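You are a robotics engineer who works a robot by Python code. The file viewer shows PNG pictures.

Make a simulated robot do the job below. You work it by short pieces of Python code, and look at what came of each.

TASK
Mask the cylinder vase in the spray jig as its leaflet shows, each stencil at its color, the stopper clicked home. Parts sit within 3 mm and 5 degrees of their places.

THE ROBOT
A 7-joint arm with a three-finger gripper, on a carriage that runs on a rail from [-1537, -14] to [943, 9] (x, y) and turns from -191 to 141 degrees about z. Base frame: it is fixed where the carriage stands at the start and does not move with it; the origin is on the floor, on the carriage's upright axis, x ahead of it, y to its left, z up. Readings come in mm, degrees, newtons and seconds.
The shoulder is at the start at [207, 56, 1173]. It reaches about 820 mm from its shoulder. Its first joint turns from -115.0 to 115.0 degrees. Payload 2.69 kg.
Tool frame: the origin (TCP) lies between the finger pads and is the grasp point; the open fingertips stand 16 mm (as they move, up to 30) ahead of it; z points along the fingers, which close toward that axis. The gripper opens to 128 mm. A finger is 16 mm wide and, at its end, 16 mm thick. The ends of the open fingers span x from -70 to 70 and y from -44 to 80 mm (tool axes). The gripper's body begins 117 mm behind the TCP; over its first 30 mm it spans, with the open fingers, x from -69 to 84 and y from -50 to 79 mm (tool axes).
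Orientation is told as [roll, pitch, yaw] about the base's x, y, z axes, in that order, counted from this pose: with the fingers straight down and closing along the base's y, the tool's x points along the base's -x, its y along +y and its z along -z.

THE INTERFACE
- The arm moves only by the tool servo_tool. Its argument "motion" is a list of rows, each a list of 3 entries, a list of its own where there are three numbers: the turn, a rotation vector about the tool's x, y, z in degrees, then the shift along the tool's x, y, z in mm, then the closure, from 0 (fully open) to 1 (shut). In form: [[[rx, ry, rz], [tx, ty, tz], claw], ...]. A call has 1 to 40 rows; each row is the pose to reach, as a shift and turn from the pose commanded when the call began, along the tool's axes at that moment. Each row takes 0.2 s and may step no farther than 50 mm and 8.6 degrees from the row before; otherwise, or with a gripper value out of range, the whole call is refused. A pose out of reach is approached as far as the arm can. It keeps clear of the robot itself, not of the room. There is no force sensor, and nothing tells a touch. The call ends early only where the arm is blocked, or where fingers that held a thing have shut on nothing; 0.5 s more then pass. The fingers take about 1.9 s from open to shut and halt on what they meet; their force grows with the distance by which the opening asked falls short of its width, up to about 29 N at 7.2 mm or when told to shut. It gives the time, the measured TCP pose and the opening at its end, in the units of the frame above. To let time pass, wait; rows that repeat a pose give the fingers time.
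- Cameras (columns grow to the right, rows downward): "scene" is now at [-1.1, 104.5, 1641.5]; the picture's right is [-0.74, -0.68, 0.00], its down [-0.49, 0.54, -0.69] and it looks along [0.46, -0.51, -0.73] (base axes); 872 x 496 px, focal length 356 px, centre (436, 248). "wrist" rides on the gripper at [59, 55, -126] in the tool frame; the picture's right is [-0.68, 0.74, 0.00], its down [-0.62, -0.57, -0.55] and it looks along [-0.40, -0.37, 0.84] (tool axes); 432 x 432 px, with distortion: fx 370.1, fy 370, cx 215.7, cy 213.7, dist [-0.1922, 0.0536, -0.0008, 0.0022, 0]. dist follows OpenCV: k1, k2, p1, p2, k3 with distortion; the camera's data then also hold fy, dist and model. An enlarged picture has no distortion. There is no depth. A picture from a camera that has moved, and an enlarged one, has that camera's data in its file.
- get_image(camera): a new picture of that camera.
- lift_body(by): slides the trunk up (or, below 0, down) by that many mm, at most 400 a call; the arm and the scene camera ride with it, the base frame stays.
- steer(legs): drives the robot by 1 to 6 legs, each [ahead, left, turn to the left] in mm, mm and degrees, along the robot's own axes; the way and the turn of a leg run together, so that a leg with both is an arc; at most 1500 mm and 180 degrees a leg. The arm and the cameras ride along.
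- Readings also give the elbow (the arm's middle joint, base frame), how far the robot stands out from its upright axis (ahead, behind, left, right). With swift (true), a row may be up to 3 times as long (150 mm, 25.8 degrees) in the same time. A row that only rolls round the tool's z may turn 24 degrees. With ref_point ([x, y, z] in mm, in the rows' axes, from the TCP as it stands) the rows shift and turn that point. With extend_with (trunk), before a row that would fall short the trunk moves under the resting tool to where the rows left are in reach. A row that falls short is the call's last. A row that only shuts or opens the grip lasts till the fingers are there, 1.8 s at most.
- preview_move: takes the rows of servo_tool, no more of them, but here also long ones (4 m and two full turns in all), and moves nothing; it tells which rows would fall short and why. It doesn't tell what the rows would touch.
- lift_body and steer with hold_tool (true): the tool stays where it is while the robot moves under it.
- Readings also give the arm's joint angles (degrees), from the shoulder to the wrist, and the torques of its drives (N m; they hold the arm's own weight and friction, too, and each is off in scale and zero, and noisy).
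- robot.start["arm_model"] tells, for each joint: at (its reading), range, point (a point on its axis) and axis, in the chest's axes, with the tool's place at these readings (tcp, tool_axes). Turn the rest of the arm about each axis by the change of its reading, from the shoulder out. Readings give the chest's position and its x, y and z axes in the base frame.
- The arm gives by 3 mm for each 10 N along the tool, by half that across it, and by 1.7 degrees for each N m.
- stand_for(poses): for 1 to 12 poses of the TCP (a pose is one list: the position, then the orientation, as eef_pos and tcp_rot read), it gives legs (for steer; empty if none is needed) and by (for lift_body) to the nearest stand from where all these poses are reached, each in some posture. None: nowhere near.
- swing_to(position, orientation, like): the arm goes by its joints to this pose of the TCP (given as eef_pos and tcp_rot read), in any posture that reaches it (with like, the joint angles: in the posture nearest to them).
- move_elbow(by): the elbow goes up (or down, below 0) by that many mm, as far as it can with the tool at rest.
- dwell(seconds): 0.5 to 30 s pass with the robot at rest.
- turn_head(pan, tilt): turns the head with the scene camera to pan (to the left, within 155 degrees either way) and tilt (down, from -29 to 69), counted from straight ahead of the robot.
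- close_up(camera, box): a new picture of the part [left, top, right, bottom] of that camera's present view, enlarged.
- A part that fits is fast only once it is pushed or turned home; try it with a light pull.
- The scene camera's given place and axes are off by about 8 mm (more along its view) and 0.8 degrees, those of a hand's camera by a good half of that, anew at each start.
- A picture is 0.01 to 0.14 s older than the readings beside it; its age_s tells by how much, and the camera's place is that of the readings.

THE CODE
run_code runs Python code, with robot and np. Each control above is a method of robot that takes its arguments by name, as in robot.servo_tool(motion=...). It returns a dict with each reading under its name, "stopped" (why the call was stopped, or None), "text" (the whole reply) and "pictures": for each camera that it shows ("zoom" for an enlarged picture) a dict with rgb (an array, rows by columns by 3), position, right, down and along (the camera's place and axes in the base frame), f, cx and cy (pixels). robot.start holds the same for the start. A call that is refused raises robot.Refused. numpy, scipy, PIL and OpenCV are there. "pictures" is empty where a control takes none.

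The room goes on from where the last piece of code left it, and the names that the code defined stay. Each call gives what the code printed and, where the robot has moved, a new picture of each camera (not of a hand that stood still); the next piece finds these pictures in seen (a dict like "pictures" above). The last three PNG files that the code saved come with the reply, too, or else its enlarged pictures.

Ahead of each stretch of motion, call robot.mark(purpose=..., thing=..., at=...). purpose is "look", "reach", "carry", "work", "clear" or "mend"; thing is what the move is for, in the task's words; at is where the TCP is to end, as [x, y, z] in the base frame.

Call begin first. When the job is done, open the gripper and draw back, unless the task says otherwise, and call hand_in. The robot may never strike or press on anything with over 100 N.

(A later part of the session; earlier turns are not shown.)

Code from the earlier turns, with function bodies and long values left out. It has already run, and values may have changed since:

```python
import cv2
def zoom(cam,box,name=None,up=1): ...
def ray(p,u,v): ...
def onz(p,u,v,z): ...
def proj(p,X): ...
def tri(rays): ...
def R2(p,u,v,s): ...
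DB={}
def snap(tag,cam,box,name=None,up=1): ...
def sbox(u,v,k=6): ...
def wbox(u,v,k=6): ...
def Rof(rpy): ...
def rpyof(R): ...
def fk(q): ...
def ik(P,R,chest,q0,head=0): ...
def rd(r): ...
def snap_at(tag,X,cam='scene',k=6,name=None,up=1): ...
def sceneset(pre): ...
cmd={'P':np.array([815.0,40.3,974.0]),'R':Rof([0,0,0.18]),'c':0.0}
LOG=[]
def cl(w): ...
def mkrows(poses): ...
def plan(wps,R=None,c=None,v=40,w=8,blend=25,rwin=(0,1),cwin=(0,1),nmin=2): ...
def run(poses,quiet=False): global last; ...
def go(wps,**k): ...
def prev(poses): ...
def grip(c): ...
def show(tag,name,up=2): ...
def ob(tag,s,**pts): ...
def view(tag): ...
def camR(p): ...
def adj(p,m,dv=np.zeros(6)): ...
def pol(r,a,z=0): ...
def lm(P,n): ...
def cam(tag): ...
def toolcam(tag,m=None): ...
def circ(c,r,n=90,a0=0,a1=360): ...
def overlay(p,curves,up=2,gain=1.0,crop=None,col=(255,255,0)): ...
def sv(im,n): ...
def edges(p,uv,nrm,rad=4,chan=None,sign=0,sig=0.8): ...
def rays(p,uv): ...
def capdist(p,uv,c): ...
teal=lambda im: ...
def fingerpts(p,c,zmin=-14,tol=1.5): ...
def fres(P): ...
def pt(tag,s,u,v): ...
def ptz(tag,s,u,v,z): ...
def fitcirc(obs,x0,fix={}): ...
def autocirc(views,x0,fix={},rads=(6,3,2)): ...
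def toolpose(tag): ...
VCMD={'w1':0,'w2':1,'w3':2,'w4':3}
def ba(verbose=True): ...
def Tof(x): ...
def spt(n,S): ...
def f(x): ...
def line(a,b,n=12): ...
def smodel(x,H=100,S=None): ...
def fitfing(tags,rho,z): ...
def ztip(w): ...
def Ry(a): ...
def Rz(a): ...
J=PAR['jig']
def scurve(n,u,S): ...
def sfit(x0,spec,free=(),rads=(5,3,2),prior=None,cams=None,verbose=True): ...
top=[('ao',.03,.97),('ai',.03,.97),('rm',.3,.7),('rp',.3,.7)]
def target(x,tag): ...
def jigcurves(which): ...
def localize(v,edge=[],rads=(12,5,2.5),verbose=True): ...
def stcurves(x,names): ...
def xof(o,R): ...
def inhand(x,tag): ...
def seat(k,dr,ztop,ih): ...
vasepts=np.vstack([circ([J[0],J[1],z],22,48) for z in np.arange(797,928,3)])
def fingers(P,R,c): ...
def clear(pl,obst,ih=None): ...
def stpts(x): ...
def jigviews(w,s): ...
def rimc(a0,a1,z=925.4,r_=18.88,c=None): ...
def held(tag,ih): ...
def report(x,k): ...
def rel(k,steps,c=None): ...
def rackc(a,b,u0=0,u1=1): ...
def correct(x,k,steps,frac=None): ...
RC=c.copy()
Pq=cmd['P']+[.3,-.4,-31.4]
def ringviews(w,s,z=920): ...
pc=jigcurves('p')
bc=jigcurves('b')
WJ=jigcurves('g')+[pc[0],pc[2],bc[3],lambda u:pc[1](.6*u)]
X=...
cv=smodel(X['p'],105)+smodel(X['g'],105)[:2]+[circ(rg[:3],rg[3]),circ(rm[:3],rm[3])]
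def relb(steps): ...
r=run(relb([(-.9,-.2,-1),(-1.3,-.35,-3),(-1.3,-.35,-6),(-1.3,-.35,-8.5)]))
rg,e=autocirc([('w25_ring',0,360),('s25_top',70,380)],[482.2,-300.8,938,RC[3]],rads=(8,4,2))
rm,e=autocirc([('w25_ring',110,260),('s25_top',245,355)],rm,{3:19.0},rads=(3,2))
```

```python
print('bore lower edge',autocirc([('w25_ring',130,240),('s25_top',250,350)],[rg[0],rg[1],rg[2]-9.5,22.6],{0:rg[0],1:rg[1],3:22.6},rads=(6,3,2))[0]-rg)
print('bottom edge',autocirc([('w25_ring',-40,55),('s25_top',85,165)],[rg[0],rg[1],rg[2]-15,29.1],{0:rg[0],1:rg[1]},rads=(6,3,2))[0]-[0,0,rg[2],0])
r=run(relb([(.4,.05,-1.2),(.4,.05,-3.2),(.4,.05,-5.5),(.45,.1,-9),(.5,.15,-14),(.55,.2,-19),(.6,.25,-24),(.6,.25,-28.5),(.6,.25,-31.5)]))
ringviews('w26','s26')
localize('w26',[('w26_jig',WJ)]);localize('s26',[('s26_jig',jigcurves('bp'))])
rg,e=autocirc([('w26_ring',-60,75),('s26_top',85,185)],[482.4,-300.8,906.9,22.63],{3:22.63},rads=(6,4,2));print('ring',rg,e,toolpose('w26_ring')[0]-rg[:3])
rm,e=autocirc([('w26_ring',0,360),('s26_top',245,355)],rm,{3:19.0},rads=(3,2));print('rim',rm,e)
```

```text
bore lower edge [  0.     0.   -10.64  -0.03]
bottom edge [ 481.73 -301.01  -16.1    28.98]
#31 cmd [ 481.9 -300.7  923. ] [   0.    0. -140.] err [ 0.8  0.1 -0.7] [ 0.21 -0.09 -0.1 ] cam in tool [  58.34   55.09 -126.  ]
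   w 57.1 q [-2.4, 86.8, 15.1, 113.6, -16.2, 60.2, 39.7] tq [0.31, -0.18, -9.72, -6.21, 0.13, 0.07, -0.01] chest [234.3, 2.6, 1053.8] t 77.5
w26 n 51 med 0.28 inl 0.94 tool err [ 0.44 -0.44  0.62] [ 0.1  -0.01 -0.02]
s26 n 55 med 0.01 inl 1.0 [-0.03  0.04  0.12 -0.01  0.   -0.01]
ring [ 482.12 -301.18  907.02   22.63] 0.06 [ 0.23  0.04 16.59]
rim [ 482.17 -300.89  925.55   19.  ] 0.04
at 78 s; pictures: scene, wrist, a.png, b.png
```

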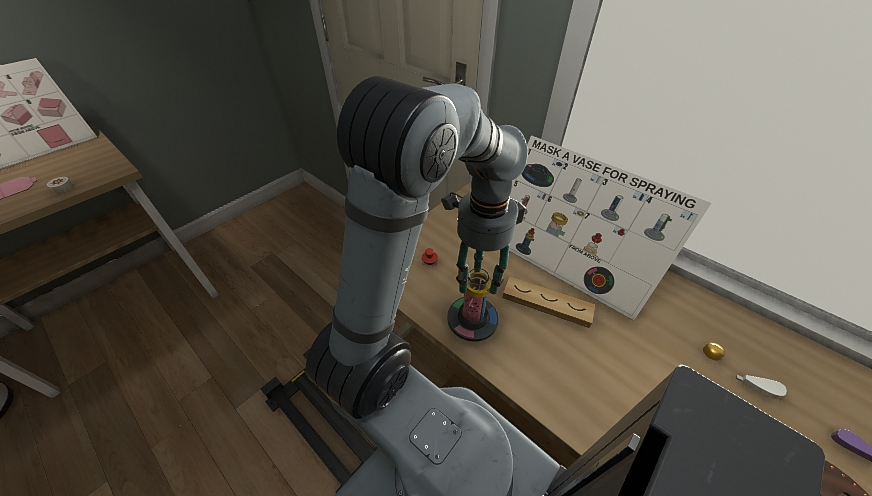

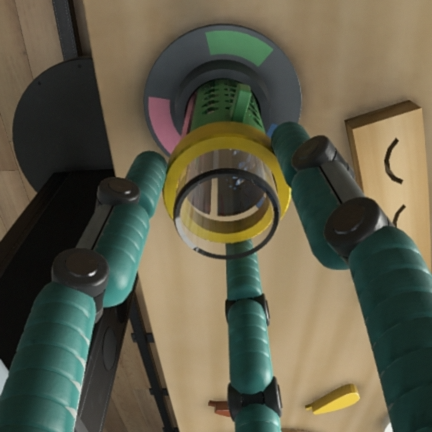

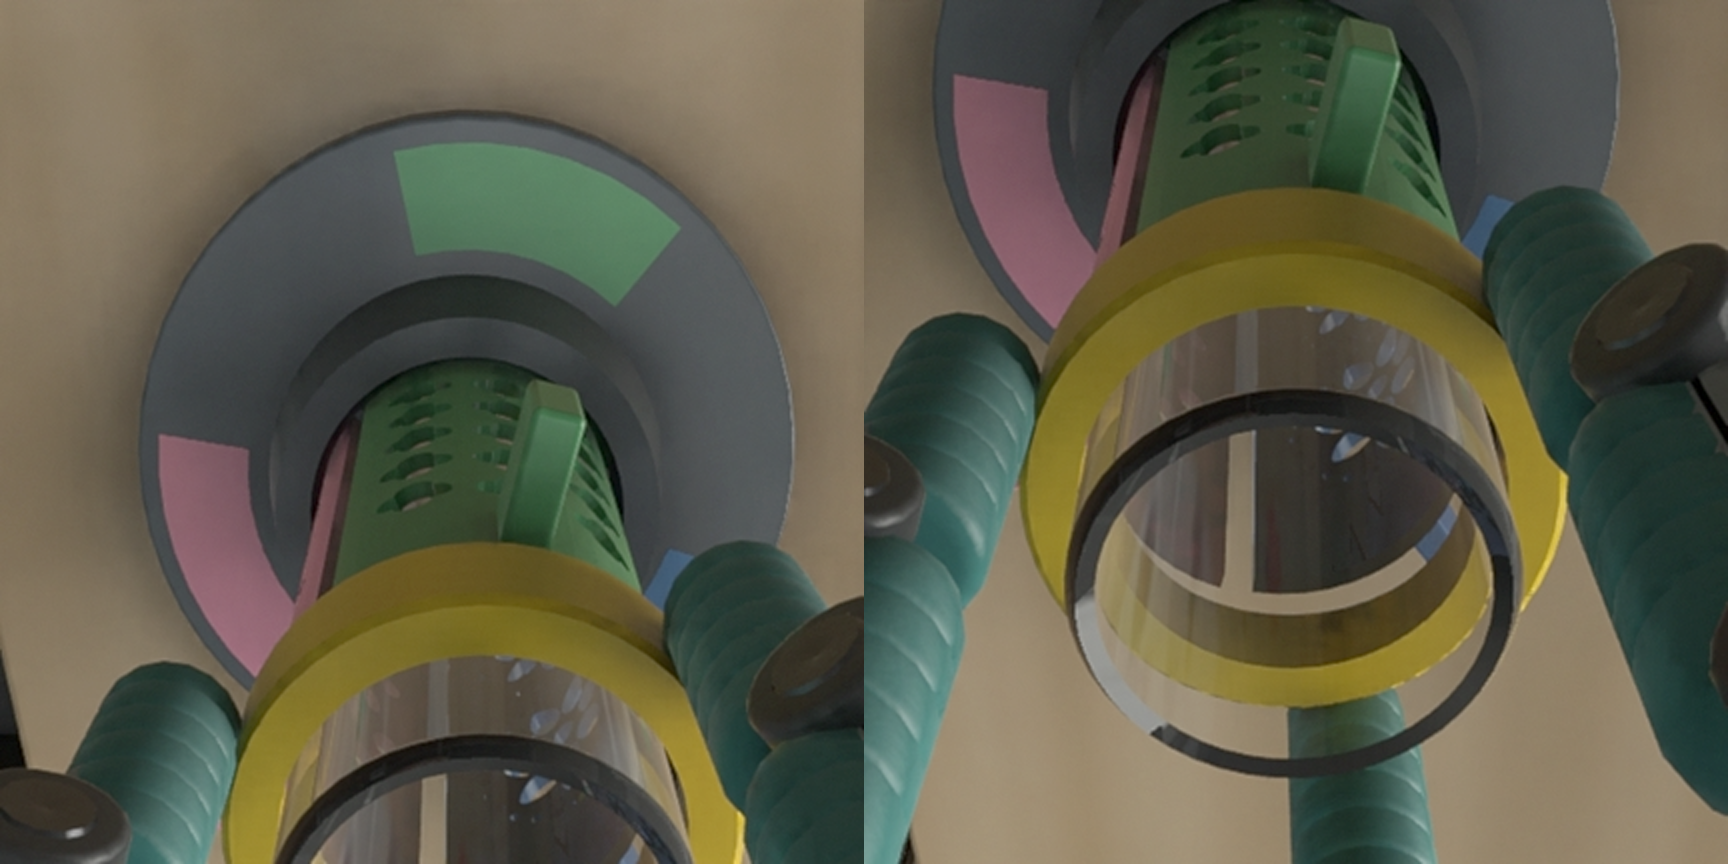

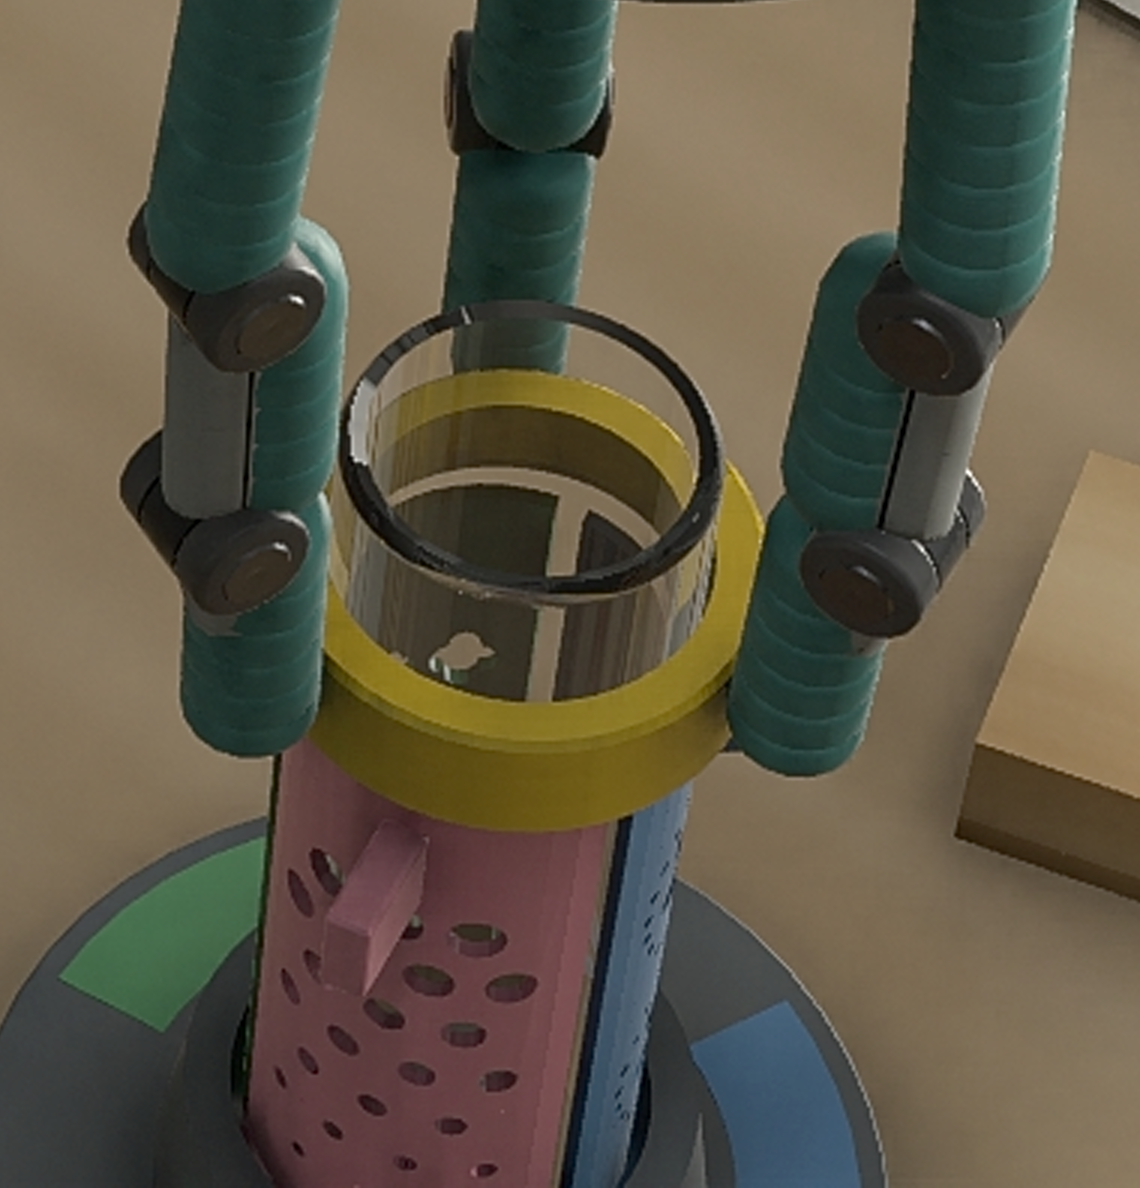

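```python
r=run(relb([(.25,.45,-.8),(.3,.5,-2.4),(.3,.5,-4.2),(.3,.5,-6),(.3,.5,-7.8)]))
ringviews('w27','s27')
localize('w27',[('w27_jig',WJ[:-2]+WJ[-1:])]);localize('s27',[('s27_jig',jigcurves('bp'))])
rg,e=autocirc([('w27_ring',-60,75),('s27_top',85,185)],[482.4,-300.7,900.2,22.63],{3:22.63},rads=(6,4,2));print('ring',rg,e,toolpose('w27_ring')[0]-rg[:3])
rm,e=autocirc([('w27_ring',0,360),('s27_top',245,355)],rm,{3:19.0},rads=(3,2));print('rim',rm,e)
snap_at('s27_stop',[685,-369,785],'scene',6)
ims=[]
for t in ('s2_vase','w1_stop','w0_b'):
    p=cam(t);u,v=proj(p,[685.1,-368.7,785]);h=int(30*p['f']/np.linalg.norm(p['position']-[685,-369,785])*1.1)
    ims.append(cv2.resize(overlay(p,[circ([685.1,-368.7,803.1],9.5,30),circ([685.1,-368.7,779],22,60),circ([685.1,-368.7,765],17,40)],4,1.6,[int(u)-h,int(v)-h,int(u)+h,int(v)+h]),(640,640)))
sv(np.hstack(ims),'c.png')
```

```text
#32 cmd [ 482.2 -300.2  915.2] [   0.    0. -140.] err [ 1.1 -0.5  0.1] [ 0.28 -0.02 -0.1 ] cam in tool [  59.09   56.37 -127.8 ]
   w 57.1 q [-2.8, 87.1, 16.0, 114.2, -15.6, 58.4, 40.4] tq [0.73, -0.83, -9.2, -6.42, 0.05, 0.12, 0.03] chest [234.3, 2.7, 1053.8] t 78.8
w27 n 56 med 0.25 inl 0.98 tool err [ 1.07 -0.14  0.91] [ 0.2  -0.06 -0.15]
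s27 n 55 med 0.04 inl 1.0 [ 0.01  0.03  0.14 -0.01 -0.   -0.01]
ring [ 483.12 -300.32  899.73   22.63] 0.03 [ 0.14 -0.02 16.38]
rim [ 482.56 -300.66  925.64   19.  ] 0.01
at 79 s; pictures: scene, wrist, a.png, b.png, c.png
```

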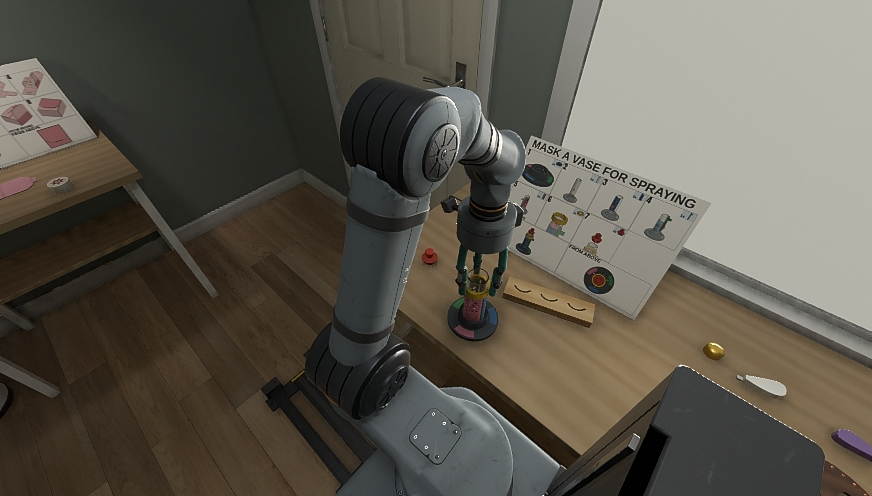

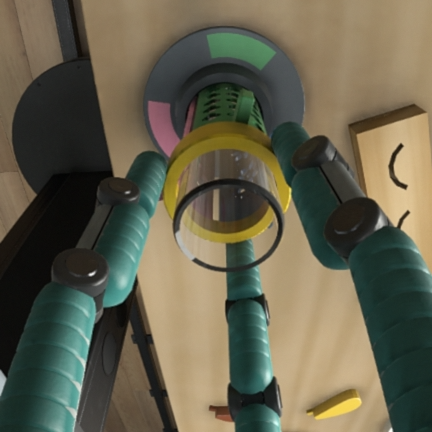

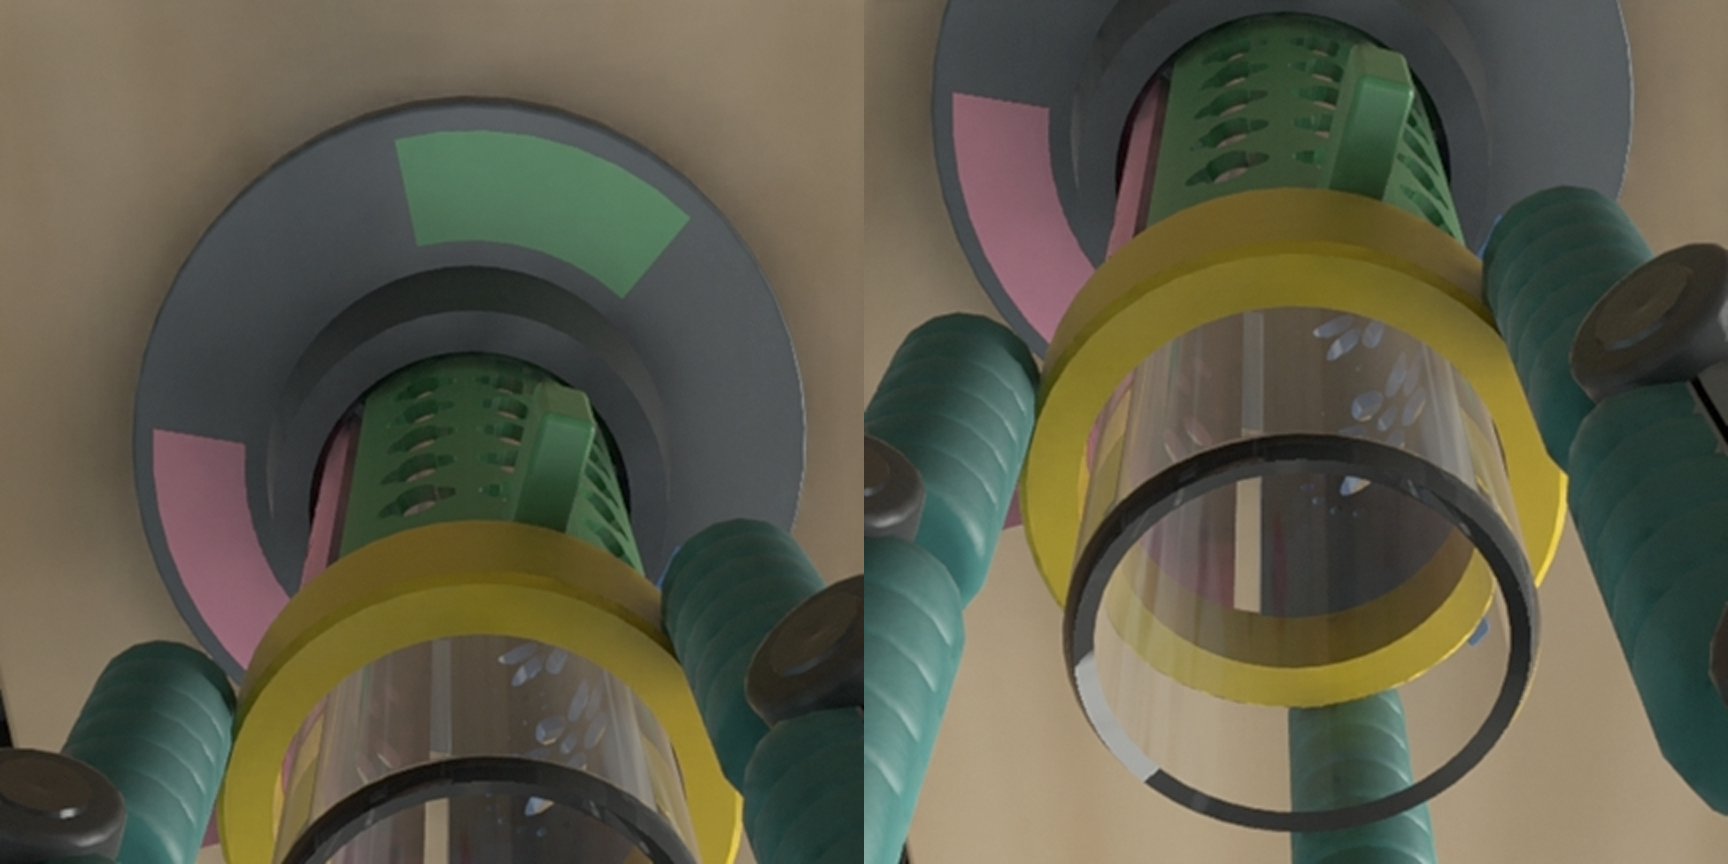

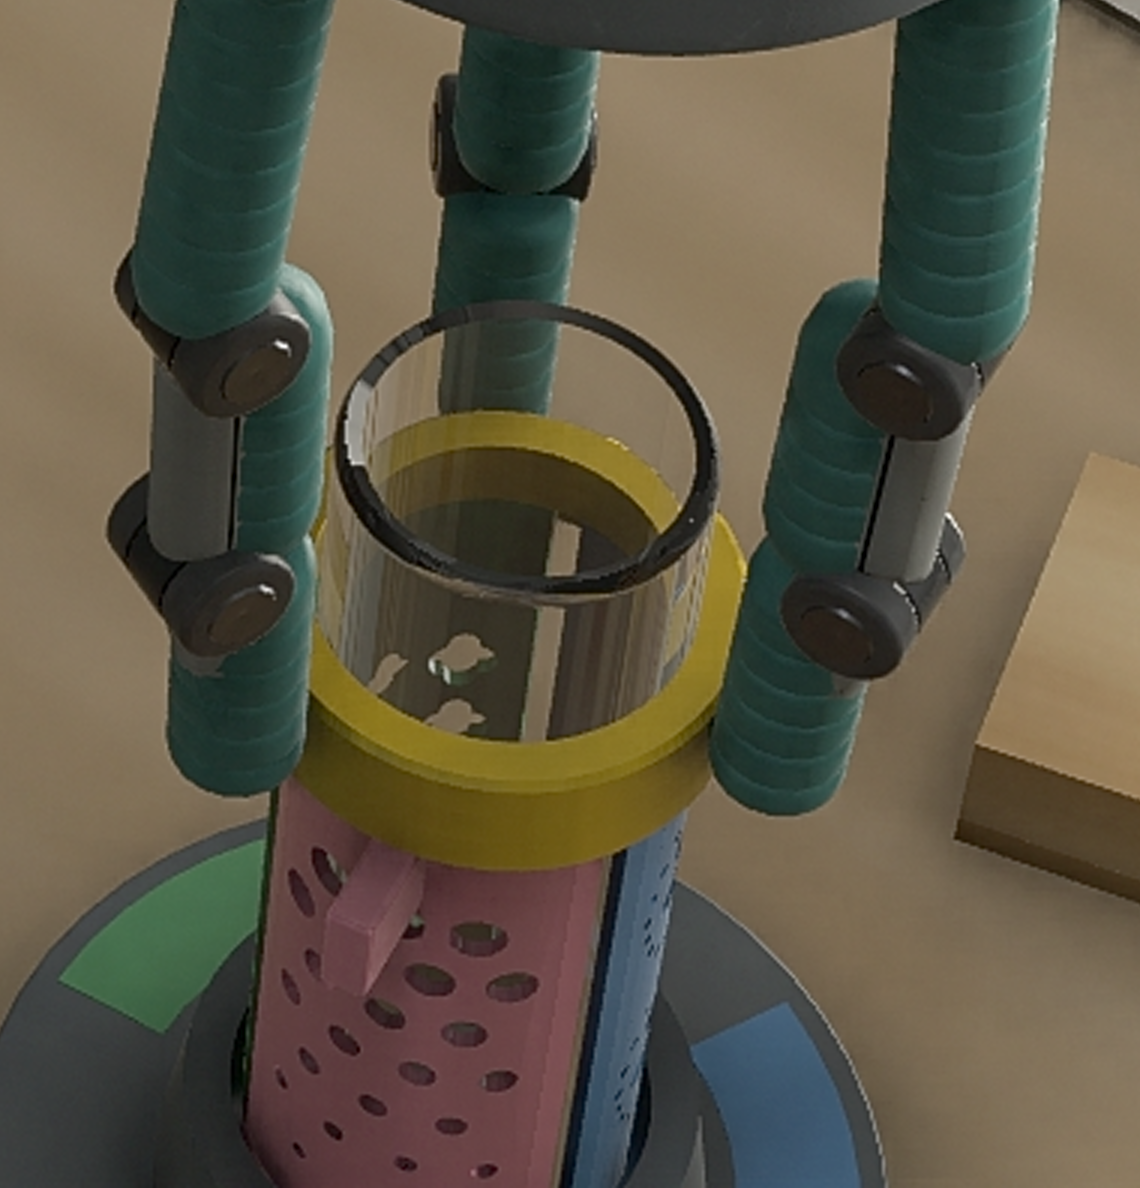

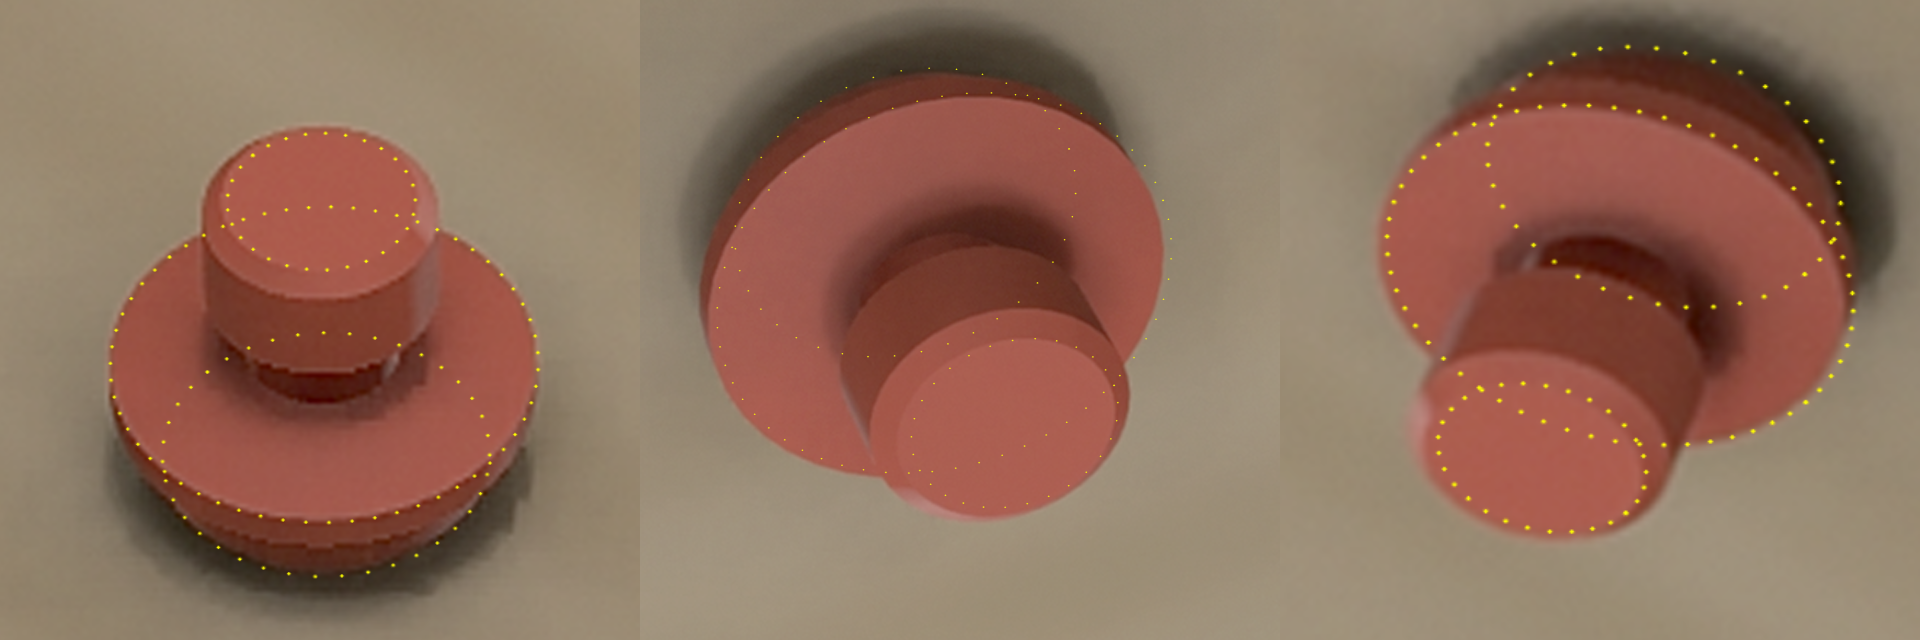

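```python
robot.mark(purpose='clear',thing='ring',at=[482.2,-300.2,985])
grip(cl(74))
robot.mark(purpose='reach',thing='stopper',at=[684.6,-368.7,809.3])
pl=plan([[482.2,-300.2,995],[600,-340,960],[684.6,-368.7,885],[684.6,-368.7,843]],c=cl(48),cwin=(.5,.95),blend=[22,50,25],v=36)
clear(pl,dict(vase=vasepts))
t=robot.preview_move(motion=mkrows(pl+[(np.array([684.6,-368.7,808]),cmd['R'],cl(40))]))['text'];print(t);assert 'every row' in t
r=run(pl);VCMD['w28']=len(LOG)-1
snap_at('w28_stop',[684.6,-368.7,785],'wrist',3,'a.png',2.5)
snap_at('s28_jig',[482.8,-300.4,850],'scene',6,'c.png',2)
fl,e=autocirc([('w28_stop',-110,120)],[684.6,-368.7,779,22],{3:22},rads=(10,4,2));print('flange',fl,e,fl[:3]-toolpose('w28_stop')[0])
fl2,e=autocirc([('w28_stop',-110,120)],fl,{2:779},rads=(4,2));print('flange',fl2,e,fl2[:3]-toolpose('w28_stop')[0])
print(autocirc([('w1_stop',-10,200),('s2_vase',20,250),('s0_vase',30,260),('s1_vase',20,250)],[684.6,-368.7,779,22],rads=(5,3,2)))
```

```text
#33 cmd [ 482.2 -300.2  915.2] [   0.    0. -140.] err [ 1.2 -0.5  0.1] [ 0.28 -0.02 -0.1 ] cam in tool [  59.09   56.37 -127.7 ]
   w 74.0 q [-2.8, 87.1, 16.0, 114.2, -15.6, 58.4, 40.4] tq [0.55, -0.28, -9.98, -6.33, 0.04, 0.14, 0.04] chest [234.4, 2.6, 1053.8] t 79.6
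vase fingers [14, 14, 23, 36, 26, 29, 53, 84, 113, 141, 154, 155, 155]
every row is in reach
#34 cmd [ 684.6 -368.7  843. ] [   0.    0. -140.] err [ 0.1 -1.3 -1.4] [0.1  0.35 0.1 ] cam in tool [  59.87   53.89 -126.7 ]
   w 49.2 q [0.0, 57.9, 45.5, 79.9, -17.6, 64.2, 65.0] tq [0.11, -0.07, -15.03, -6.46, 0.13, 0.02, 0.01] chest [234.3, 2.7, 1053.8] t 82.7
flange [ 686.44 -367.25  788.61   22.  ] 0.14 [  2.34   0.38 -55.12]
flange [ 682.11 -367.16  779.     23.07] 0.13 [ -2.     0.47 -64.72]
(array([ 684.09, -367.35,  781.35,   21.97]), 0.12)
at 83 s; pictures: scene, wrist, a.png, c.png
```

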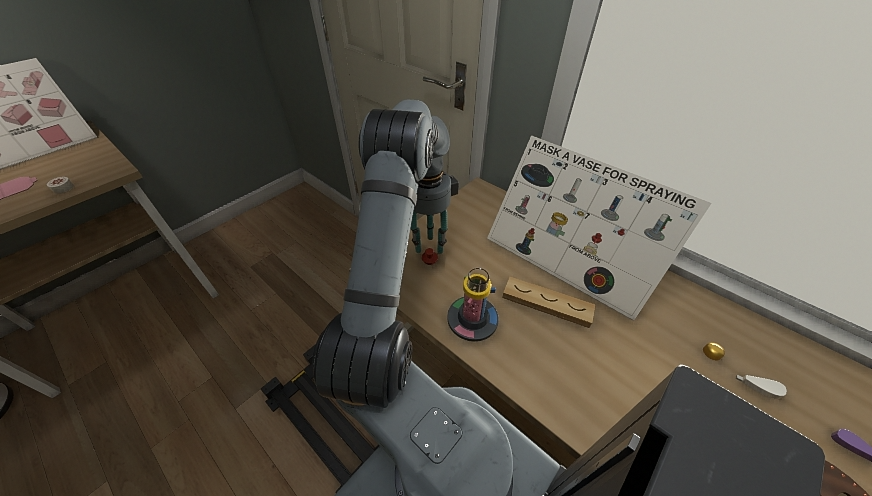

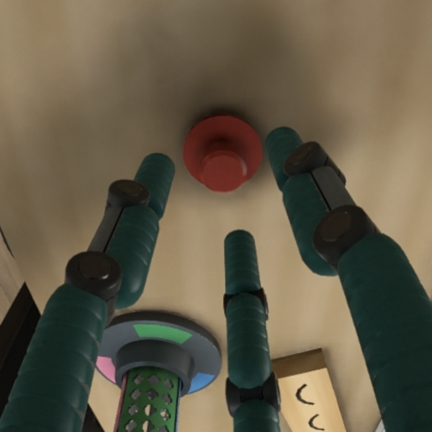

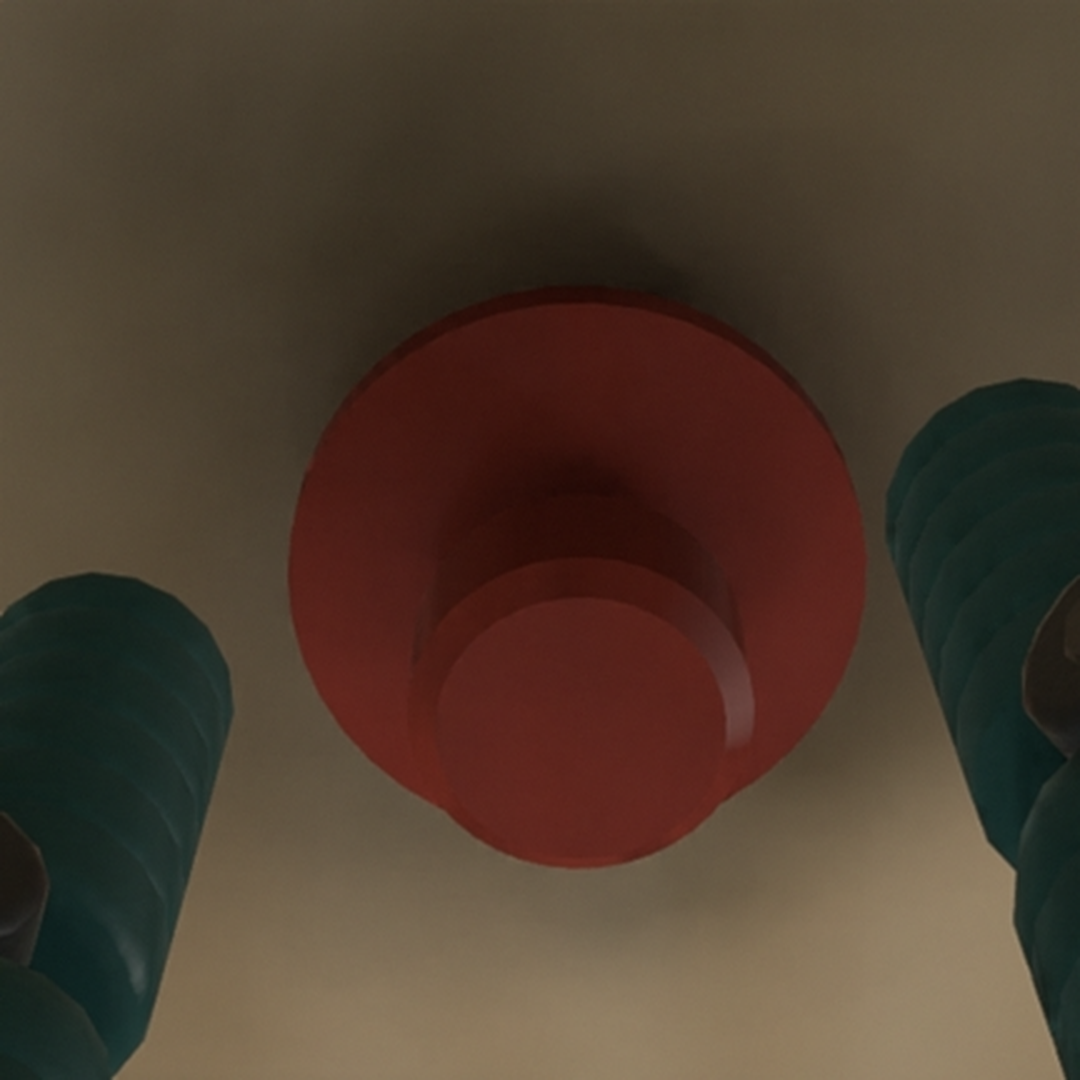

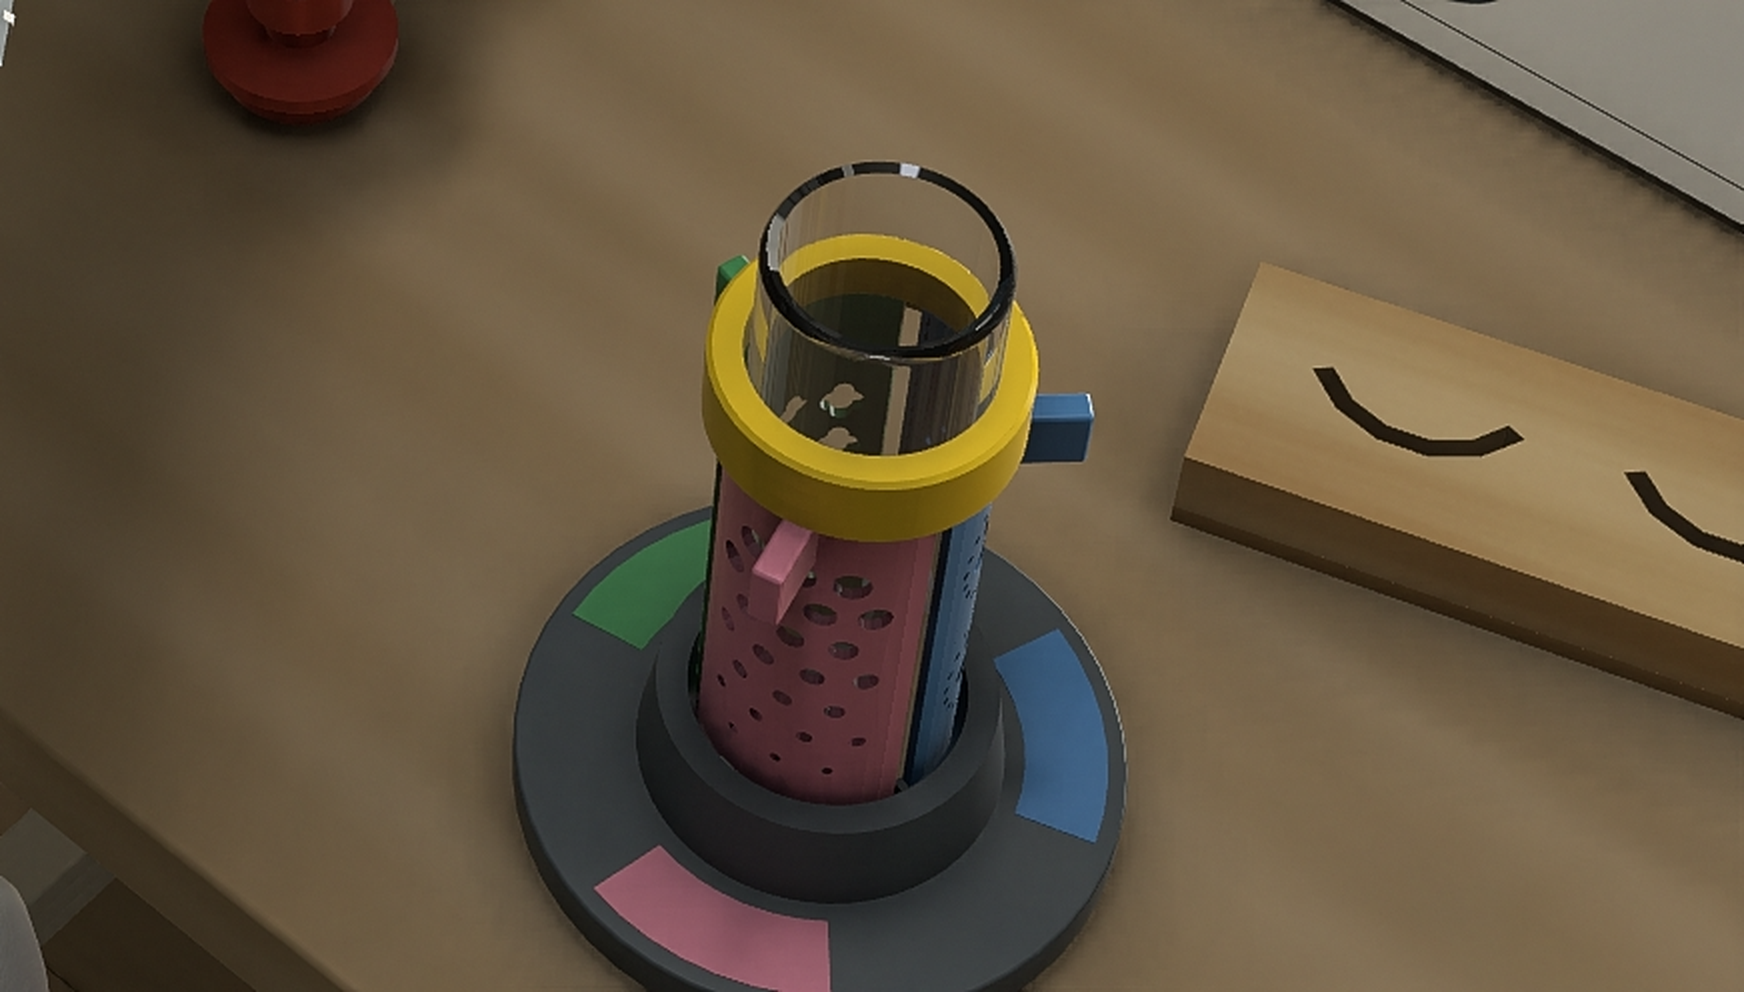

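```python
snap('w28_jig','wrist',wbox(160,355,3));snap_at('s28_stop',[684.6,-368.7,800],'scene',6)
localize('w28',[('w28_jig',jigcurves('g')+[pc[2],bc[3]])]);localize('s28',[('s28_jig',jigcurves('bp'))])
fp=[(578,303),(289,570),(867,570),(330,708),(400,777),(820,713),(760,778),(440,335),(720,337)]
x,e=fitcirc([('w28_stop',2.5,fp),('s2_vase',2,[(626,650),(821,648),(723,718),(660,700),(785,702)])],[684,-368,780,22]);print(x,e)
fl,e=autocirc([('w28_stop',-20,35),('w28_stop',90,145),('w28_stop',-135,-80),('s2_vase',90,165),('s2_vase',5,35),('s2_vase',225,255),('w1_stop',40,130)],x,rads=(2,2));print('flange',fl,e,fl[:3]-toolpose('w28_stop')[0])
kt,e=fitcirc([('w28_stop',2.5,[(580,597),(437,720),(726,725),(580,860)]),('s2_vase',2,[(678,572),(766,572),(722,604),(722,541)])],[684,-368,803,10]);print('knob top',kt,e,kt[:3]-toolpose('w28_stop')[0])
rg,e=autocirc([('s28_jig',85,185)],[482.4,-300.7,899.7,22.63],{3:22.63,2:899.6},rads=(4,2));print('ring',rg,e)
cv=[circ(fl[:3],fl[3],60),circ(kt[:3],kt[3],30)]
u,v=proj(cam('s28_stop'),fl[:3]+[0,0,15]).astype(int)
sv(np.hstack([overlay(cam('w28_stop'),cv,2,1.6),overlay(cam('s28_stop'),cv,4,1.6,[u-108,v-108,u+108,v+108])]),'a.png')
```

```text
w28 n 37 med 0.15 inl 0.97 tool err [-0.28 -0.47  0.76] [-0.07  0.22 -0.13]
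s28 n 55 med 0.02 inl 1.0 [-0.02  0.04  0.1  -0.    0.   -0.01]
[ 683.99 -367.96  781.11   21.86] 0.07
flange [ 683.92 -367.76  781.03   21.94] 0.17 [ -0.4    1.41 -62.74]
knob top [ 683.96 -367.73  805.2     9.8 ] 0.2 [ -0.37   1.44 -38.56]
ring [ 482.89 -300.55  899.6    22.63] 0.02
at 83 s; pictures: a.png
```

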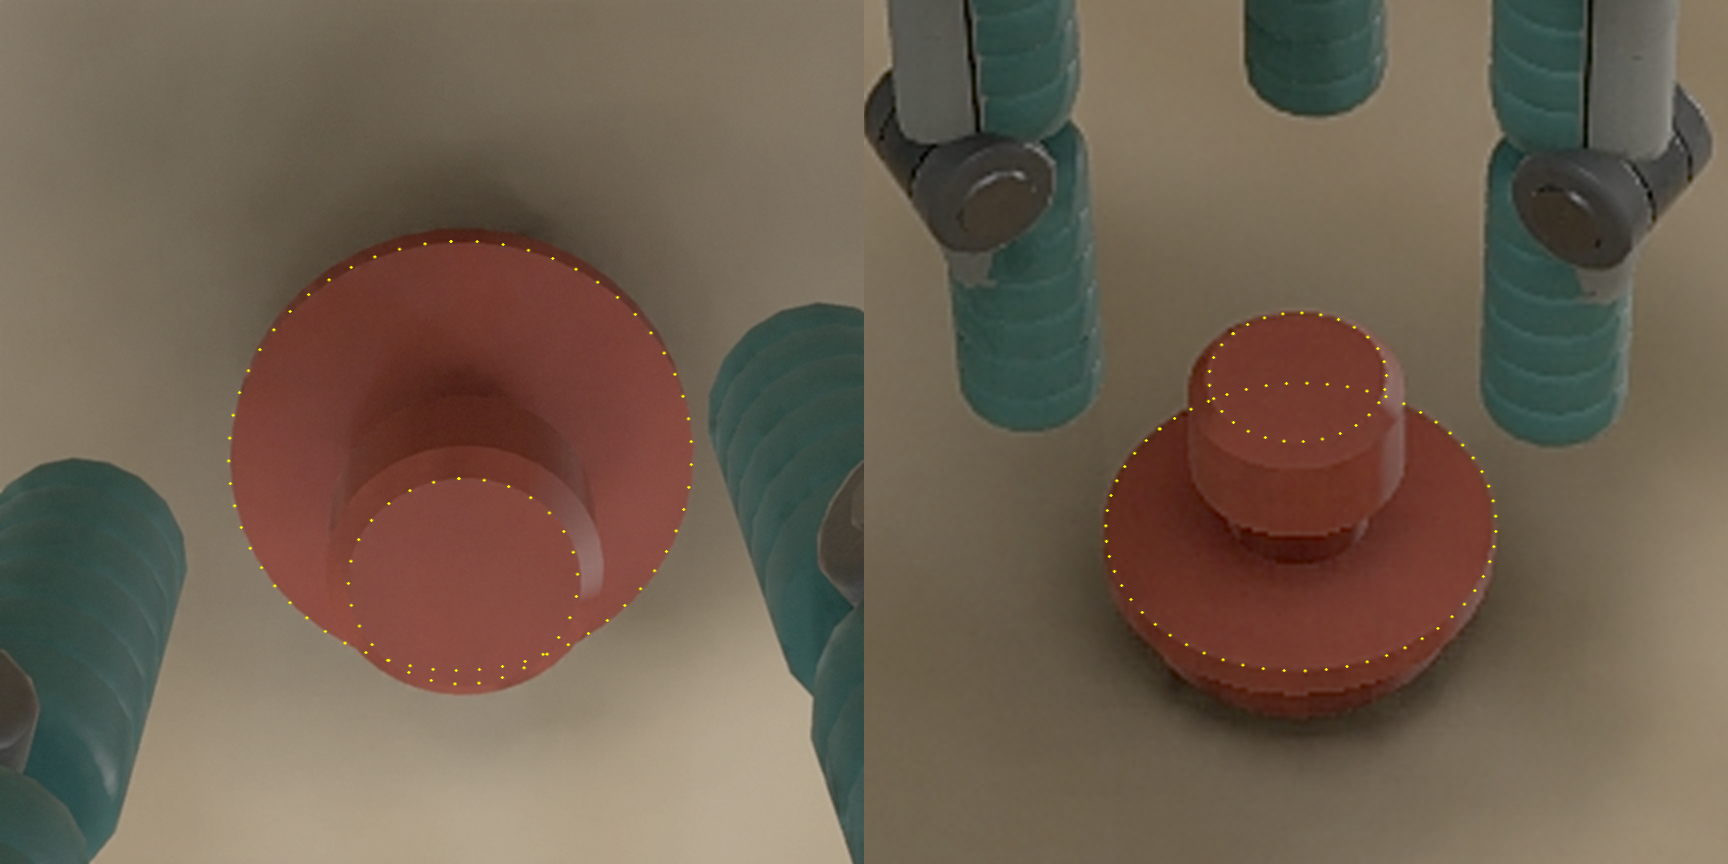

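```python
Pq=cmd['P']+[-.3,1.3,-32.1]
r=run(plan([Pq],c=cl(36),v=14)+[(Pq,cmd['R'],cl(14))])
snap('w29_stop','wrist',wbox(227,175,3))
assert 21<r['gripper_width']<25.5
robot.mark(purpose='carry',thing='stopper',at=[482.4,-300.8,961])
r=go([[Pq[0],Pq[1],880],[580,-333,1005],[482.3,-300.8,1005],[482.3,-300.8,978]],blend=[30,45,14],v=36)
def stopviews(w,s,z=930):
    VCMD[w]=len(LOG)-1
    snap(w+'_stop','wrist',wbox(227,165,3));snap_at(w+'_jig',J[:3],'wrist',2.2);snap_at(s+'_jig',[J[0],J[1],850],'scene',6);snap_at(s+'_top',[J[0],J[1],z],'scene',6)
    localize(w,[(w+'_jig',WJ)]);localize(s,[(s+'_jig',jigcurves('bp'))])
    sv(np.hstack([overlay(DB[w+'_stop'],[],2,1.4),overlay(DB[s+'_top'],[],4,1.4,[328,130,544,346])]),'a.png')
stopviews('w30','s29')
```

```text
#35 cmd [ 684.3 -367.4  810.9] [   0.    0. -140.] err [ 0.9 -1.8 -0.9] [-0.08 -0.06 -0.  ] cam in tool [  59.72   56.24 -126.  ]
   w 23.5 q [-3.1, 61.5, 50.0, 79.2, -15.9, 59.3, 65.8] tq [0.71, -0.38, -15.42, -6.47, 0.01, 0.1, 0.02] chest [234.4, 2.6, 1053.8] t 84.7
#36 cmd [ 482.3 -300.8  978. ] [   0.    0. -140.] err [ 0.8 -0.9 -0.9] [-0.08 -0.06 -0.  ] cam in tool [  59.07   53.75 -126.7 ]
   w 23.5 q [2.3, 81.8, 8.1, 109.1, -20.6, 74.0, 35.4] tq [0.35, -0.21, -8.93, -7.13, 0.06, 0.1, 0.05] chest [233.1, 1.2, 1052.3] t 87.7
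w30 n 51 med 0.25 inl 1.0 tool err [0.29 0.29 0.1 ] [-0.07 -0.13 -0.04]
s29 n 55 med 0.02 inl 1.0 [-0.02  0.05  0.09 -0.01  0.   -0.01]
at 88 s; pictures: scene, wrist, a.png
```

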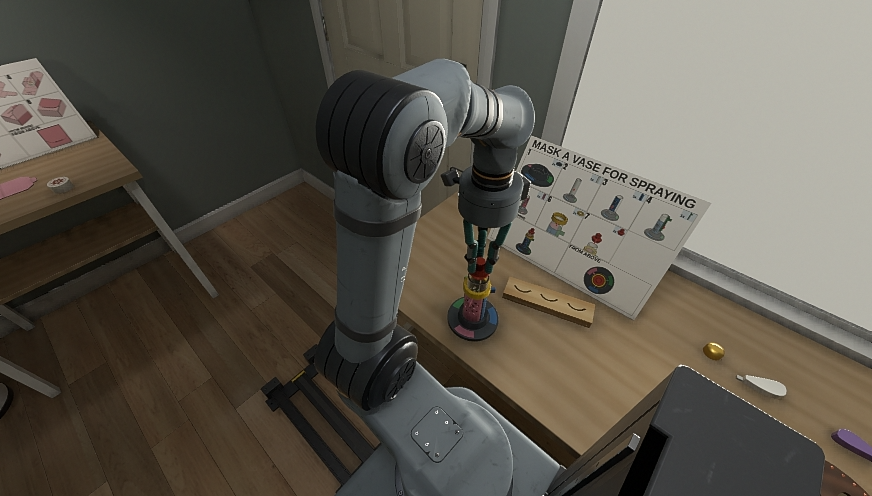

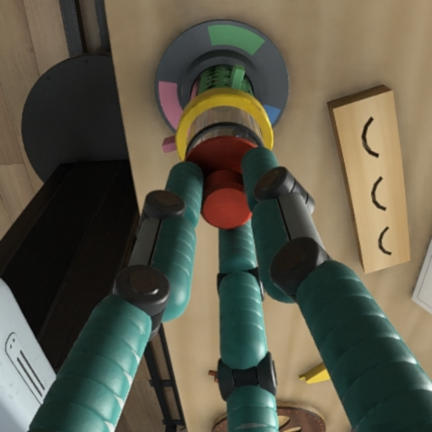

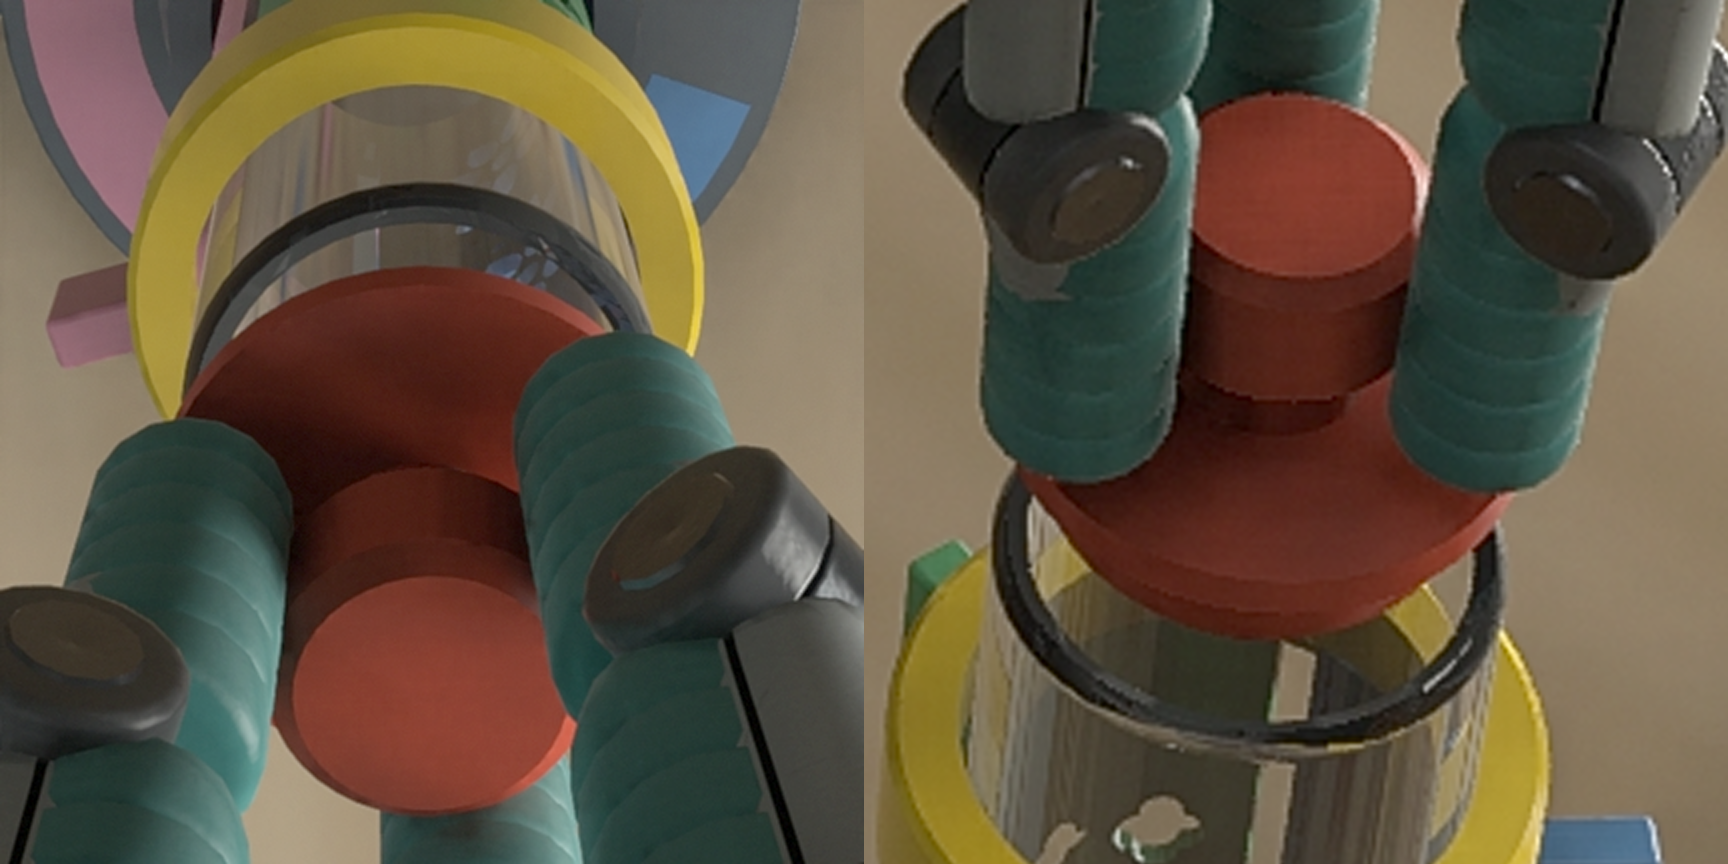

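```python
def stopfit(w,s,dz=0,rads=(5,3,2)):
    Pm=toolpose(w+'_stop')[0]
    kt,e=autocirc([(w+'_stop',-60,110),(s+'_top',70,200)],[Pm[0],Pm[1],Pm[2]-6.5+dz,9.9],rads=rads);print('knob top',kt,e,'rel tcp',kt[:3]-Pm)
    fl,e=autocirc([(w+'_stop',-30,60),(s+'_top',85,165)],[kt[0],kt[1],kt[2]-24,21.95],{3:21.95},rads=(3,2));print('flange top',fl,e)
    return kt,fl
kt,fl=stopfit('w30','s29')
rm,e=autocirc([('s28_jig',240,380),('s28_jig',60,170)],[482.5,-300.9,925.55,19],{2:925.55},rads=(3,2));print('rim (before)',rm,e)
rm2,e=autocirc([('w30_stop',-30,60),('s29_top',50,200)],[482.5,-300.9,925.55,19],{3:19},rads=(3,2));print('rim',rm2,e)
rg,e=autocirc([('w30_stop',-50,70),('s29_top',85,185)],[482.9,-300.5,899.6,22.63],{3:22.63},rads=(4,2));print('ring',rg,e)
cv=[circ(x[:3],x[3],60) for x in(kt,fl,rm)]
sv(np.hstack([overlay(cam('w30_stop'),cv,2,1.4),overlay(cam('s29_top'),cv,4,1.4,[328,130,544,346])]),'a.png')
```

```text
knob top [ 482.19 -300.39  971.97    9.9 ] 0.08 rel tcp [-0.4   0.12 -6.14]
flange top [ 482.21 -300.21  948.12   21.95] 0.07
rim (before) [ 482.21 -300.76  925.55   19.05] 0.03
rim [ 482.11 -300.62  925.89   19.  ] 0.06
ring [ 482.74 -300.55  899.78   22.63] 0.04
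at 88 s; pictures: a.png
```

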